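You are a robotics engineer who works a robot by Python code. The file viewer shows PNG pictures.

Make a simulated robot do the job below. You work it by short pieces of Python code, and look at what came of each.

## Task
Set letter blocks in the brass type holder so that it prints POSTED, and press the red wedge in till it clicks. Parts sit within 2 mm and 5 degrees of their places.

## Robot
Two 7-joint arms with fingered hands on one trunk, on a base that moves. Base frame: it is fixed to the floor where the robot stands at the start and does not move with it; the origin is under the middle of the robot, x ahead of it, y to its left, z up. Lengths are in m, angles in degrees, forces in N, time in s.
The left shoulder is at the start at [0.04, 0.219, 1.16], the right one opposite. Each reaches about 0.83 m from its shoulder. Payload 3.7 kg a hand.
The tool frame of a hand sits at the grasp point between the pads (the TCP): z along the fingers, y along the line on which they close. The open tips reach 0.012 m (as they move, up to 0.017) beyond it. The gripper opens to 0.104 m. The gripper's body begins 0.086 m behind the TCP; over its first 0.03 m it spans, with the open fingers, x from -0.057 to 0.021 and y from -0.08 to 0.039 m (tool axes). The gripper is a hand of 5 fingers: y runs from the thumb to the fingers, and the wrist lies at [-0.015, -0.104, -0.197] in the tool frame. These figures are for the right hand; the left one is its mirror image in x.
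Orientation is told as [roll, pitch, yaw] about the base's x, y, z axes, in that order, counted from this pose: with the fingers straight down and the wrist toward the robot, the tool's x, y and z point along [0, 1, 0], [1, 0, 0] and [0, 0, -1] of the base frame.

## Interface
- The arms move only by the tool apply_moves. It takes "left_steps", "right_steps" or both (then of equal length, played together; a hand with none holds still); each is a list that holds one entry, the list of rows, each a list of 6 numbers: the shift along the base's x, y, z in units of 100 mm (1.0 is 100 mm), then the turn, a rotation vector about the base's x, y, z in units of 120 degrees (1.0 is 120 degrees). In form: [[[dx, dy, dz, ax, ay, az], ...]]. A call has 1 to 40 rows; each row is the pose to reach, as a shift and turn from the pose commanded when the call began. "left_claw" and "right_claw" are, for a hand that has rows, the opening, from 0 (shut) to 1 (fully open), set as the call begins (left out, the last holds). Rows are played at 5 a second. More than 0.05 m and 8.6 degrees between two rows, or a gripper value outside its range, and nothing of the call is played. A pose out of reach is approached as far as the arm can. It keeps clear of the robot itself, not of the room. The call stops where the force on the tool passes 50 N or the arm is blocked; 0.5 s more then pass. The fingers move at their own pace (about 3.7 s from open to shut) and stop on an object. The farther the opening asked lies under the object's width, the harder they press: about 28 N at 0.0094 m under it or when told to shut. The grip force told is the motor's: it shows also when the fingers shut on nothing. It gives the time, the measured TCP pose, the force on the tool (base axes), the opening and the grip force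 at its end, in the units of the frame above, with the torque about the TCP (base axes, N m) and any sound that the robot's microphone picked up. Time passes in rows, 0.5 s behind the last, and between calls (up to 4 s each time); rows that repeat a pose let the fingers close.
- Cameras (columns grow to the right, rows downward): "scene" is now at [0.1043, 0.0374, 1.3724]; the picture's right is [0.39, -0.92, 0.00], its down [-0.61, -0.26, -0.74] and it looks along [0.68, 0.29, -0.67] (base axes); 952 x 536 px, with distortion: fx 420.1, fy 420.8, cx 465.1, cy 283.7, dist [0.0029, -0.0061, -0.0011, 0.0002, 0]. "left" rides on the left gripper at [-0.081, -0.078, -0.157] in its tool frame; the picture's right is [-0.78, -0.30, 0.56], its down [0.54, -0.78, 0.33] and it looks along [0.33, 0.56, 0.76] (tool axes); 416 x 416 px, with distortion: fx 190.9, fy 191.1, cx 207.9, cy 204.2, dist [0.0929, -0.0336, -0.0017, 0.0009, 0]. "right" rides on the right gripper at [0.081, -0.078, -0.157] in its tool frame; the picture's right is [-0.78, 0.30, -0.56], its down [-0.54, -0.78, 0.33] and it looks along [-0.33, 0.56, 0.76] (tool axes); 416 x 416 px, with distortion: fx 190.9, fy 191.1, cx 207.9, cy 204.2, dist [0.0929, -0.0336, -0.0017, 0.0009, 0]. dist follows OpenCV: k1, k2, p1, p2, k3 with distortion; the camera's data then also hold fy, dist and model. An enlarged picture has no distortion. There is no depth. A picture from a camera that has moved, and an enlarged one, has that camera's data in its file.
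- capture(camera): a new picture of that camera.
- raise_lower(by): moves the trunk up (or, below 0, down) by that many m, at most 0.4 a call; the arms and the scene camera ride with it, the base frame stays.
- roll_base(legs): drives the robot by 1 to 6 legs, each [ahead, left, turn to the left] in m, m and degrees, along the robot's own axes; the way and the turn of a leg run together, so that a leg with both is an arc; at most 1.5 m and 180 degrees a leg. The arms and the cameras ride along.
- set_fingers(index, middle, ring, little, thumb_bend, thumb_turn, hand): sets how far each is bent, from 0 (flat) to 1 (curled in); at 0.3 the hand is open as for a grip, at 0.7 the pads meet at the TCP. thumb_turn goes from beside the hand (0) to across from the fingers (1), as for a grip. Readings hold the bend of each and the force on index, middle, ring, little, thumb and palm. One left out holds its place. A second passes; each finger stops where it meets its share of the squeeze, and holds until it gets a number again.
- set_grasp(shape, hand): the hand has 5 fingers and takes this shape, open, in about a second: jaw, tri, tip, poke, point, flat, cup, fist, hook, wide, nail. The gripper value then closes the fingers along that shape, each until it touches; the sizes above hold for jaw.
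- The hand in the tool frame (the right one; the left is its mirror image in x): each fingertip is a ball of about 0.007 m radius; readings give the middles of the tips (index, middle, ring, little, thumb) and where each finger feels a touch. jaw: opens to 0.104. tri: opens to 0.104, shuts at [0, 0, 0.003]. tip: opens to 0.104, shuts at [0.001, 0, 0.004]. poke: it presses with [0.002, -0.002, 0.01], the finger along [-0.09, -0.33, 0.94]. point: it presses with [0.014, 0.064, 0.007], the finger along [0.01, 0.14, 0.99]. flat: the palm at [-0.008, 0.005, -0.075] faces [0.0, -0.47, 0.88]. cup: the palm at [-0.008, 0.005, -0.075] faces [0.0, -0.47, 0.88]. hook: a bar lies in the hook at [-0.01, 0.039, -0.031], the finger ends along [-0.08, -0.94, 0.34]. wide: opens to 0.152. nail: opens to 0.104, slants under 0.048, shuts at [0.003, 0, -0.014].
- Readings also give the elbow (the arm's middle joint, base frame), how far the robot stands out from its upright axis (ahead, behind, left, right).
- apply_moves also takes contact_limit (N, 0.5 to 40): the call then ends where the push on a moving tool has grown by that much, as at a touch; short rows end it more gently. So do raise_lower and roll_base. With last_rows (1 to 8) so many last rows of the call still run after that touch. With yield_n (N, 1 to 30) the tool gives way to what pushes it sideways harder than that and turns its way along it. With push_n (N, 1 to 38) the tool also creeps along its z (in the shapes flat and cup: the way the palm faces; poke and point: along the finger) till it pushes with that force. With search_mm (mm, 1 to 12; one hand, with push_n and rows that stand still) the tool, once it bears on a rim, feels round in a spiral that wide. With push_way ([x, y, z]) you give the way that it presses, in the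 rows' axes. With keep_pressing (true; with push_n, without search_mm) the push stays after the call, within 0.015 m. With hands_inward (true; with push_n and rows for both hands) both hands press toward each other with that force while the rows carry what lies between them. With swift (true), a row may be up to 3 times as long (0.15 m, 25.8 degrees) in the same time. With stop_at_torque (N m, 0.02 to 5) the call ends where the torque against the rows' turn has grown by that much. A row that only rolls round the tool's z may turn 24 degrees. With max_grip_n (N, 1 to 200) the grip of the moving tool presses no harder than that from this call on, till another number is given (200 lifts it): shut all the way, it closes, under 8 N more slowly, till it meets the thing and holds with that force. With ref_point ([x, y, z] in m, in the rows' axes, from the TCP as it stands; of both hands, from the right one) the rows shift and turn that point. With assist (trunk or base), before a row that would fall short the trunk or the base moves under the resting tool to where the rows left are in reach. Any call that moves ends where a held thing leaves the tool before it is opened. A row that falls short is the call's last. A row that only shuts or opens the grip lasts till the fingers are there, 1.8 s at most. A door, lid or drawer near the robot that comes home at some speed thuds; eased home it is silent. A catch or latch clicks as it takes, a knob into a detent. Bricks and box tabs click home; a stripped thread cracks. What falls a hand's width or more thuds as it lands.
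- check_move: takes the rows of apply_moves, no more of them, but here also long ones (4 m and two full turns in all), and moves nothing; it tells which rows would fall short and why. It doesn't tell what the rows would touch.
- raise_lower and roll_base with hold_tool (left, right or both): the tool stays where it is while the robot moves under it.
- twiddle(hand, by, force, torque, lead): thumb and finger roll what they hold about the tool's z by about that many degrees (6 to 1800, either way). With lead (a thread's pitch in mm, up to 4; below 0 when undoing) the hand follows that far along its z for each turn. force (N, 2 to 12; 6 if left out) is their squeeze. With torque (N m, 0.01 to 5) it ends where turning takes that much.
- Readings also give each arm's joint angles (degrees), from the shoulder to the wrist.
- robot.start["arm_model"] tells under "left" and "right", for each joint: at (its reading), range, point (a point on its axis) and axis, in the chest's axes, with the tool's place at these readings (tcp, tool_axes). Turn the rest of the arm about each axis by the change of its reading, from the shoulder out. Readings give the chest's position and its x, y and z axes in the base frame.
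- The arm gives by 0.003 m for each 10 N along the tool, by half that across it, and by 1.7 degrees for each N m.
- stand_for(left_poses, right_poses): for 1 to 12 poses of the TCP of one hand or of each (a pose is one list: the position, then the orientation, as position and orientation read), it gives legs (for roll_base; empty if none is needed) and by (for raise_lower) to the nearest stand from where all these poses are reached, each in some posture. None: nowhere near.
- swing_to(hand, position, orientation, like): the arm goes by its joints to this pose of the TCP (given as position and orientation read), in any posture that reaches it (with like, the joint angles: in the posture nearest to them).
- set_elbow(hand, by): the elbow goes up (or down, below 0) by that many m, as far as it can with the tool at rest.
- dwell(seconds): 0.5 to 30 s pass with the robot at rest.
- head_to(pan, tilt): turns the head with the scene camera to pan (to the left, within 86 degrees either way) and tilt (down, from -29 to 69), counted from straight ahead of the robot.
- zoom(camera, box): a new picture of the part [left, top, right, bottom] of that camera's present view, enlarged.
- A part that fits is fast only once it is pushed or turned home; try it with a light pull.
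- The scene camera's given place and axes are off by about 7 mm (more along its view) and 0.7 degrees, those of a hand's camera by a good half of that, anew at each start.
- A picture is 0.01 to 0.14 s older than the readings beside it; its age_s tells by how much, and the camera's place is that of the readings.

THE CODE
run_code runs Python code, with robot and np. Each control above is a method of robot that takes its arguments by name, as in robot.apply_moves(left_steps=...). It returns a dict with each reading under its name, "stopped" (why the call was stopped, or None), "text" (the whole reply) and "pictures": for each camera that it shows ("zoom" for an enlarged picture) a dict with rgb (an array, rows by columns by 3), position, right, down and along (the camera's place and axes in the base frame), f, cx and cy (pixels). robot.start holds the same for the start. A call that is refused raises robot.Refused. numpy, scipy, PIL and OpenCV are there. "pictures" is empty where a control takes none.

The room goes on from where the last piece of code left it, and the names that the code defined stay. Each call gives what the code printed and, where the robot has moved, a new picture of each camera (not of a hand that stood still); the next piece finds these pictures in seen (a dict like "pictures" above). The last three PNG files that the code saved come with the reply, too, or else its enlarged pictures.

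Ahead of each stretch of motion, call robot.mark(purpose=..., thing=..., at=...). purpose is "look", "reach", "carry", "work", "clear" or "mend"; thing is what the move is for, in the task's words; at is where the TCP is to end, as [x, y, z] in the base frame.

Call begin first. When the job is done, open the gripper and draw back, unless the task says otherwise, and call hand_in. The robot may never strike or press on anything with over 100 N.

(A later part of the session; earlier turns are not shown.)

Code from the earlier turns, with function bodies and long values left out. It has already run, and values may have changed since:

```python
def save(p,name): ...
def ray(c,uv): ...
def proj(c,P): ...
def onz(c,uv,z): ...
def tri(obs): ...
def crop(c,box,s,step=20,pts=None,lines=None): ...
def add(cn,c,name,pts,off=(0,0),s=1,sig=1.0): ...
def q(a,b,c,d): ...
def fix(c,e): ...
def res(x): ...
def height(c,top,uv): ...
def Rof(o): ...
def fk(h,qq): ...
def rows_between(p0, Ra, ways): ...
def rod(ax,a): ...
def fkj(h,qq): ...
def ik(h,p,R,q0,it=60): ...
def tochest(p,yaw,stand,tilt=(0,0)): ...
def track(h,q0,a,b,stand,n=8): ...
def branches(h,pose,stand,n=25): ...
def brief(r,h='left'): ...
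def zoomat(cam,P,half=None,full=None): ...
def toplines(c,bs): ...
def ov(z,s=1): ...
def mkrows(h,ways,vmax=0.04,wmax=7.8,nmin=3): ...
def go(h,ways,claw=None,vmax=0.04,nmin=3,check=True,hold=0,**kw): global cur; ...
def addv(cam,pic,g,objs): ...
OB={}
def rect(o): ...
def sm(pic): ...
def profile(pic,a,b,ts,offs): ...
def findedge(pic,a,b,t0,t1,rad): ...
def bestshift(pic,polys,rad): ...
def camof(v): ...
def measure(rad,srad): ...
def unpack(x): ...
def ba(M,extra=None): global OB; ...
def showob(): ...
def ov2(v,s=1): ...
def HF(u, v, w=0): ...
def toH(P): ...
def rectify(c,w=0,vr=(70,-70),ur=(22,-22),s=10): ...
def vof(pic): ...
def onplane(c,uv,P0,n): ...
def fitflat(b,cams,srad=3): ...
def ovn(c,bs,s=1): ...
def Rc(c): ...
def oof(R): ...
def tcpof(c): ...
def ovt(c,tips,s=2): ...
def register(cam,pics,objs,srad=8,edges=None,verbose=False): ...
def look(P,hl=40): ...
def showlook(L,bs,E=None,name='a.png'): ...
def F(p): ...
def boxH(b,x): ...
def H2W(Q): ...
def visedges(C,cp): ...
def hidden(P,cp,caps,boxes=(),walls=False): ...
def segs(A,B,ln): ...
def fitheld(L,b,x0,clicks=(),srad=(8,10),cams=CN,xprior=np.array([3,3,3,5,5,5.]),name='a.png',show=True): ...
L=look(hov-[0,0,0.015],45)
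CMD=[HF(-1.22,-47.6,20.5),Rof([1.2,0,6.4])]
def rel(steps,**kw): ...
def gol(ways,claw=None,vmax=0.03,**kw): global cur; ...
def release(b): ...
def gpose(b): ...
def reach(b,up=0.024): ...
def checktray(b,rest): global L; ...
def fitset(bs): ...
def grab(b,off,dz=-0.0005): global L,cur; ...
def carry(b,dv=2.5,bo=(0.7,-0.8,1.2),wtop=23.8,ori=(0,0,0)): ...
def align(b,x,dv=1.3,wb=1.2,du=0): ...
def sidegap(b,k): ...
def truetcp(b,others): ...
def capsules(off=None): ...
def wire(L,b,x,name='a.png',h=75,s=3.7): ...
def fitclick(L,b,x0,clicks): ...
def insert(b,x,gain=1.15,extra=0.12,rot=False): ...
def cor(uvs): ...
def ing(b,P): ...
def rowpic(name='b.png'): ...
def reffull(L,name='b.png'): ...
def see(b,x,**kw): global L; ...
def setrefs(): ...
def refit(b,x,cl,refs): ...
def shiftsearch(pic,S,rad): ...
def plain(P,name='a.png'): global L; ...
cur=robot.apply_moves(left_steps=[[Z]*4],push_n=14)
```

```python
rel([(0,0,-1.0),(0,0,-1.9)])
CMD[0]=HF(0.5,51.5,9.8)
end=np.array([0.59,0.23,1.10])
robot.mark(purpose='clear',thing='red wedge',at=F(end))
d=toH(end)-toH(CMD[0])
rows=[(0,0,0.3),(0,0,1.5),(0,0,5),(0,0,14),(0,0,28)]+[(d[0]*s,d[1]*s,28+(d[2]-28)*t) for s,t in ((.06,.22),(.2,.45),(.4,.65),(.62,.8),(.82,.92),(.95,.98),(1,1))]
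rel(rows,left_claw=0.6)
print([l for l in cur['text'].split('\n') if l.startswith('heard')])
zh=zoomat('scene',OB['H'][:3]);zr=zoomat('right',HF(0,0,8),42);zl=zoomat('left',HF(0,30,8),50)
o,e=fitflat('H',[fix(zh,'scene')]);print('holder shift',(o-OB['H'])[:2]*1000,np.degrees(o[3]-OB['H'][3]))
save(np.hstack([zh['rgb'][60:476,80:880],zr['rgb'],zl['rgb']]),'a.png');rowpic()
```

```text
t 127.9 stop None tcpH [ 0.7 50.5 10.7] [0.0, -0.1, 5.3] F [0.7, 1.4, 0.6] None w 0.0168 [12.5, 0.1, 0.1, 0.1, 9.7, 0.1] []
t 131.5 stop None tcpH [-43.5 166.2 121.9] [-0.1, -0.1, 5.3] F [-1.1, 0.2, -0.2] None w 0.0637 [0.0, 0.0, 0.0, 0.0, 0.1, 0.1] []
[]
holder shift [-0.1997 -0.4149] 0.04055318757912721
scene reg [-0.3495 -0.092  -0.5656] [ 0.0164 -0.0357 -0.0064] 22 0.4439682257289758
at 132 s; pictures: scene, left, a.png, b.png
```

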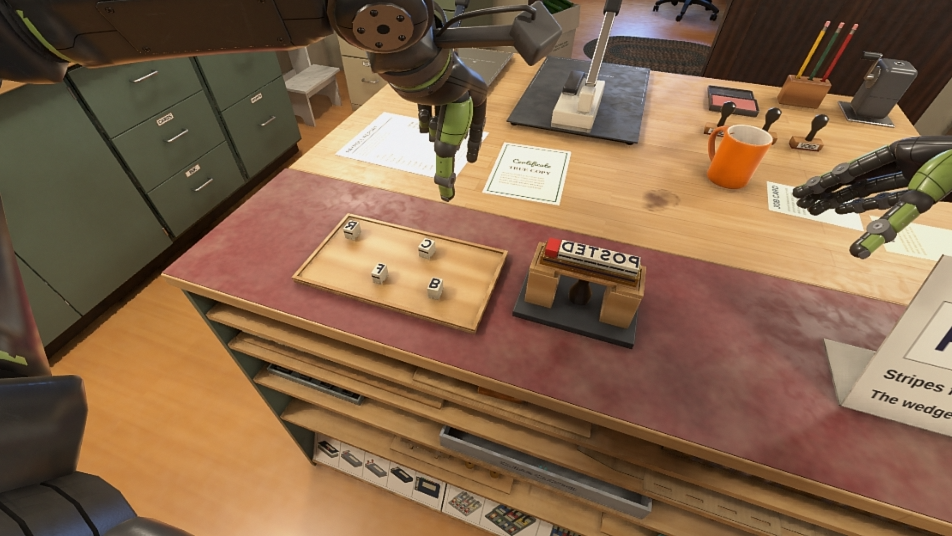

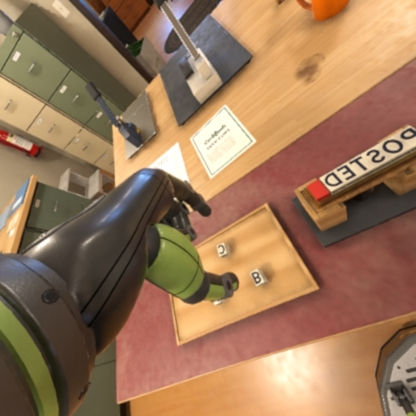

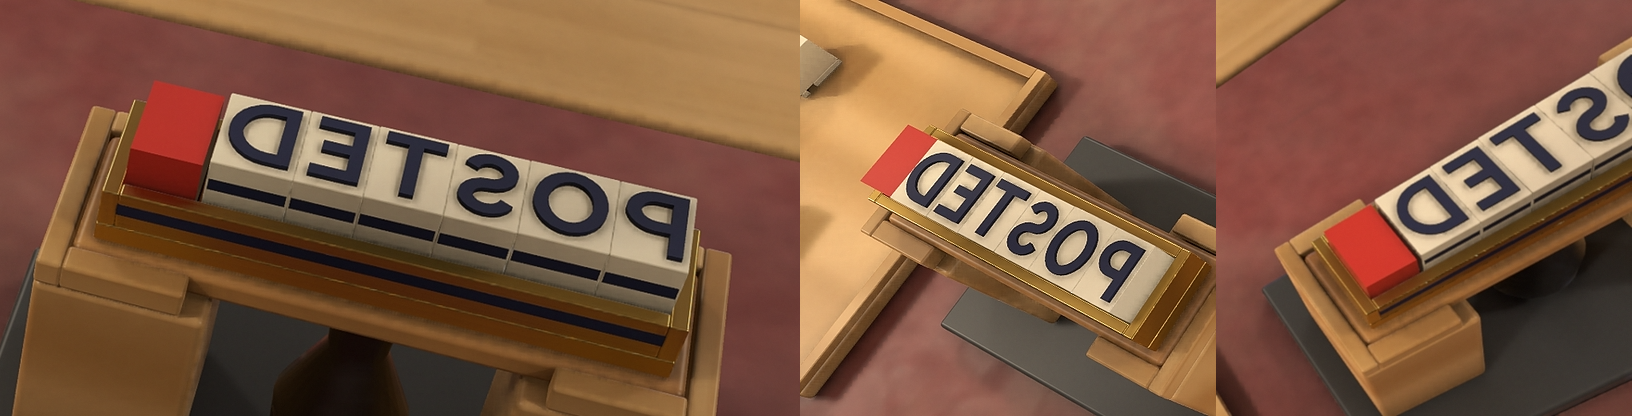

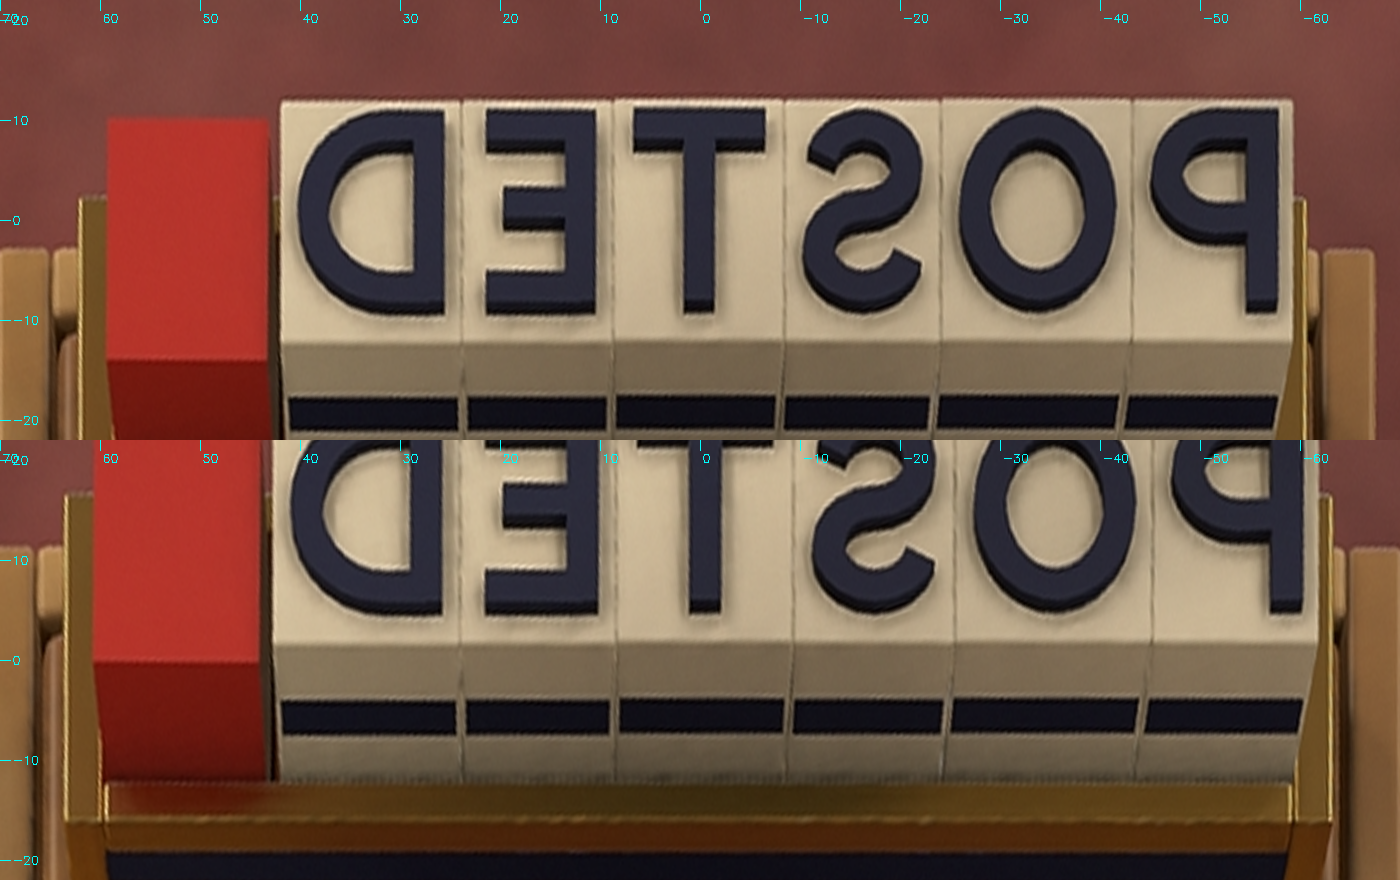

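Request:
hand_in()

```text
Handed in.
```

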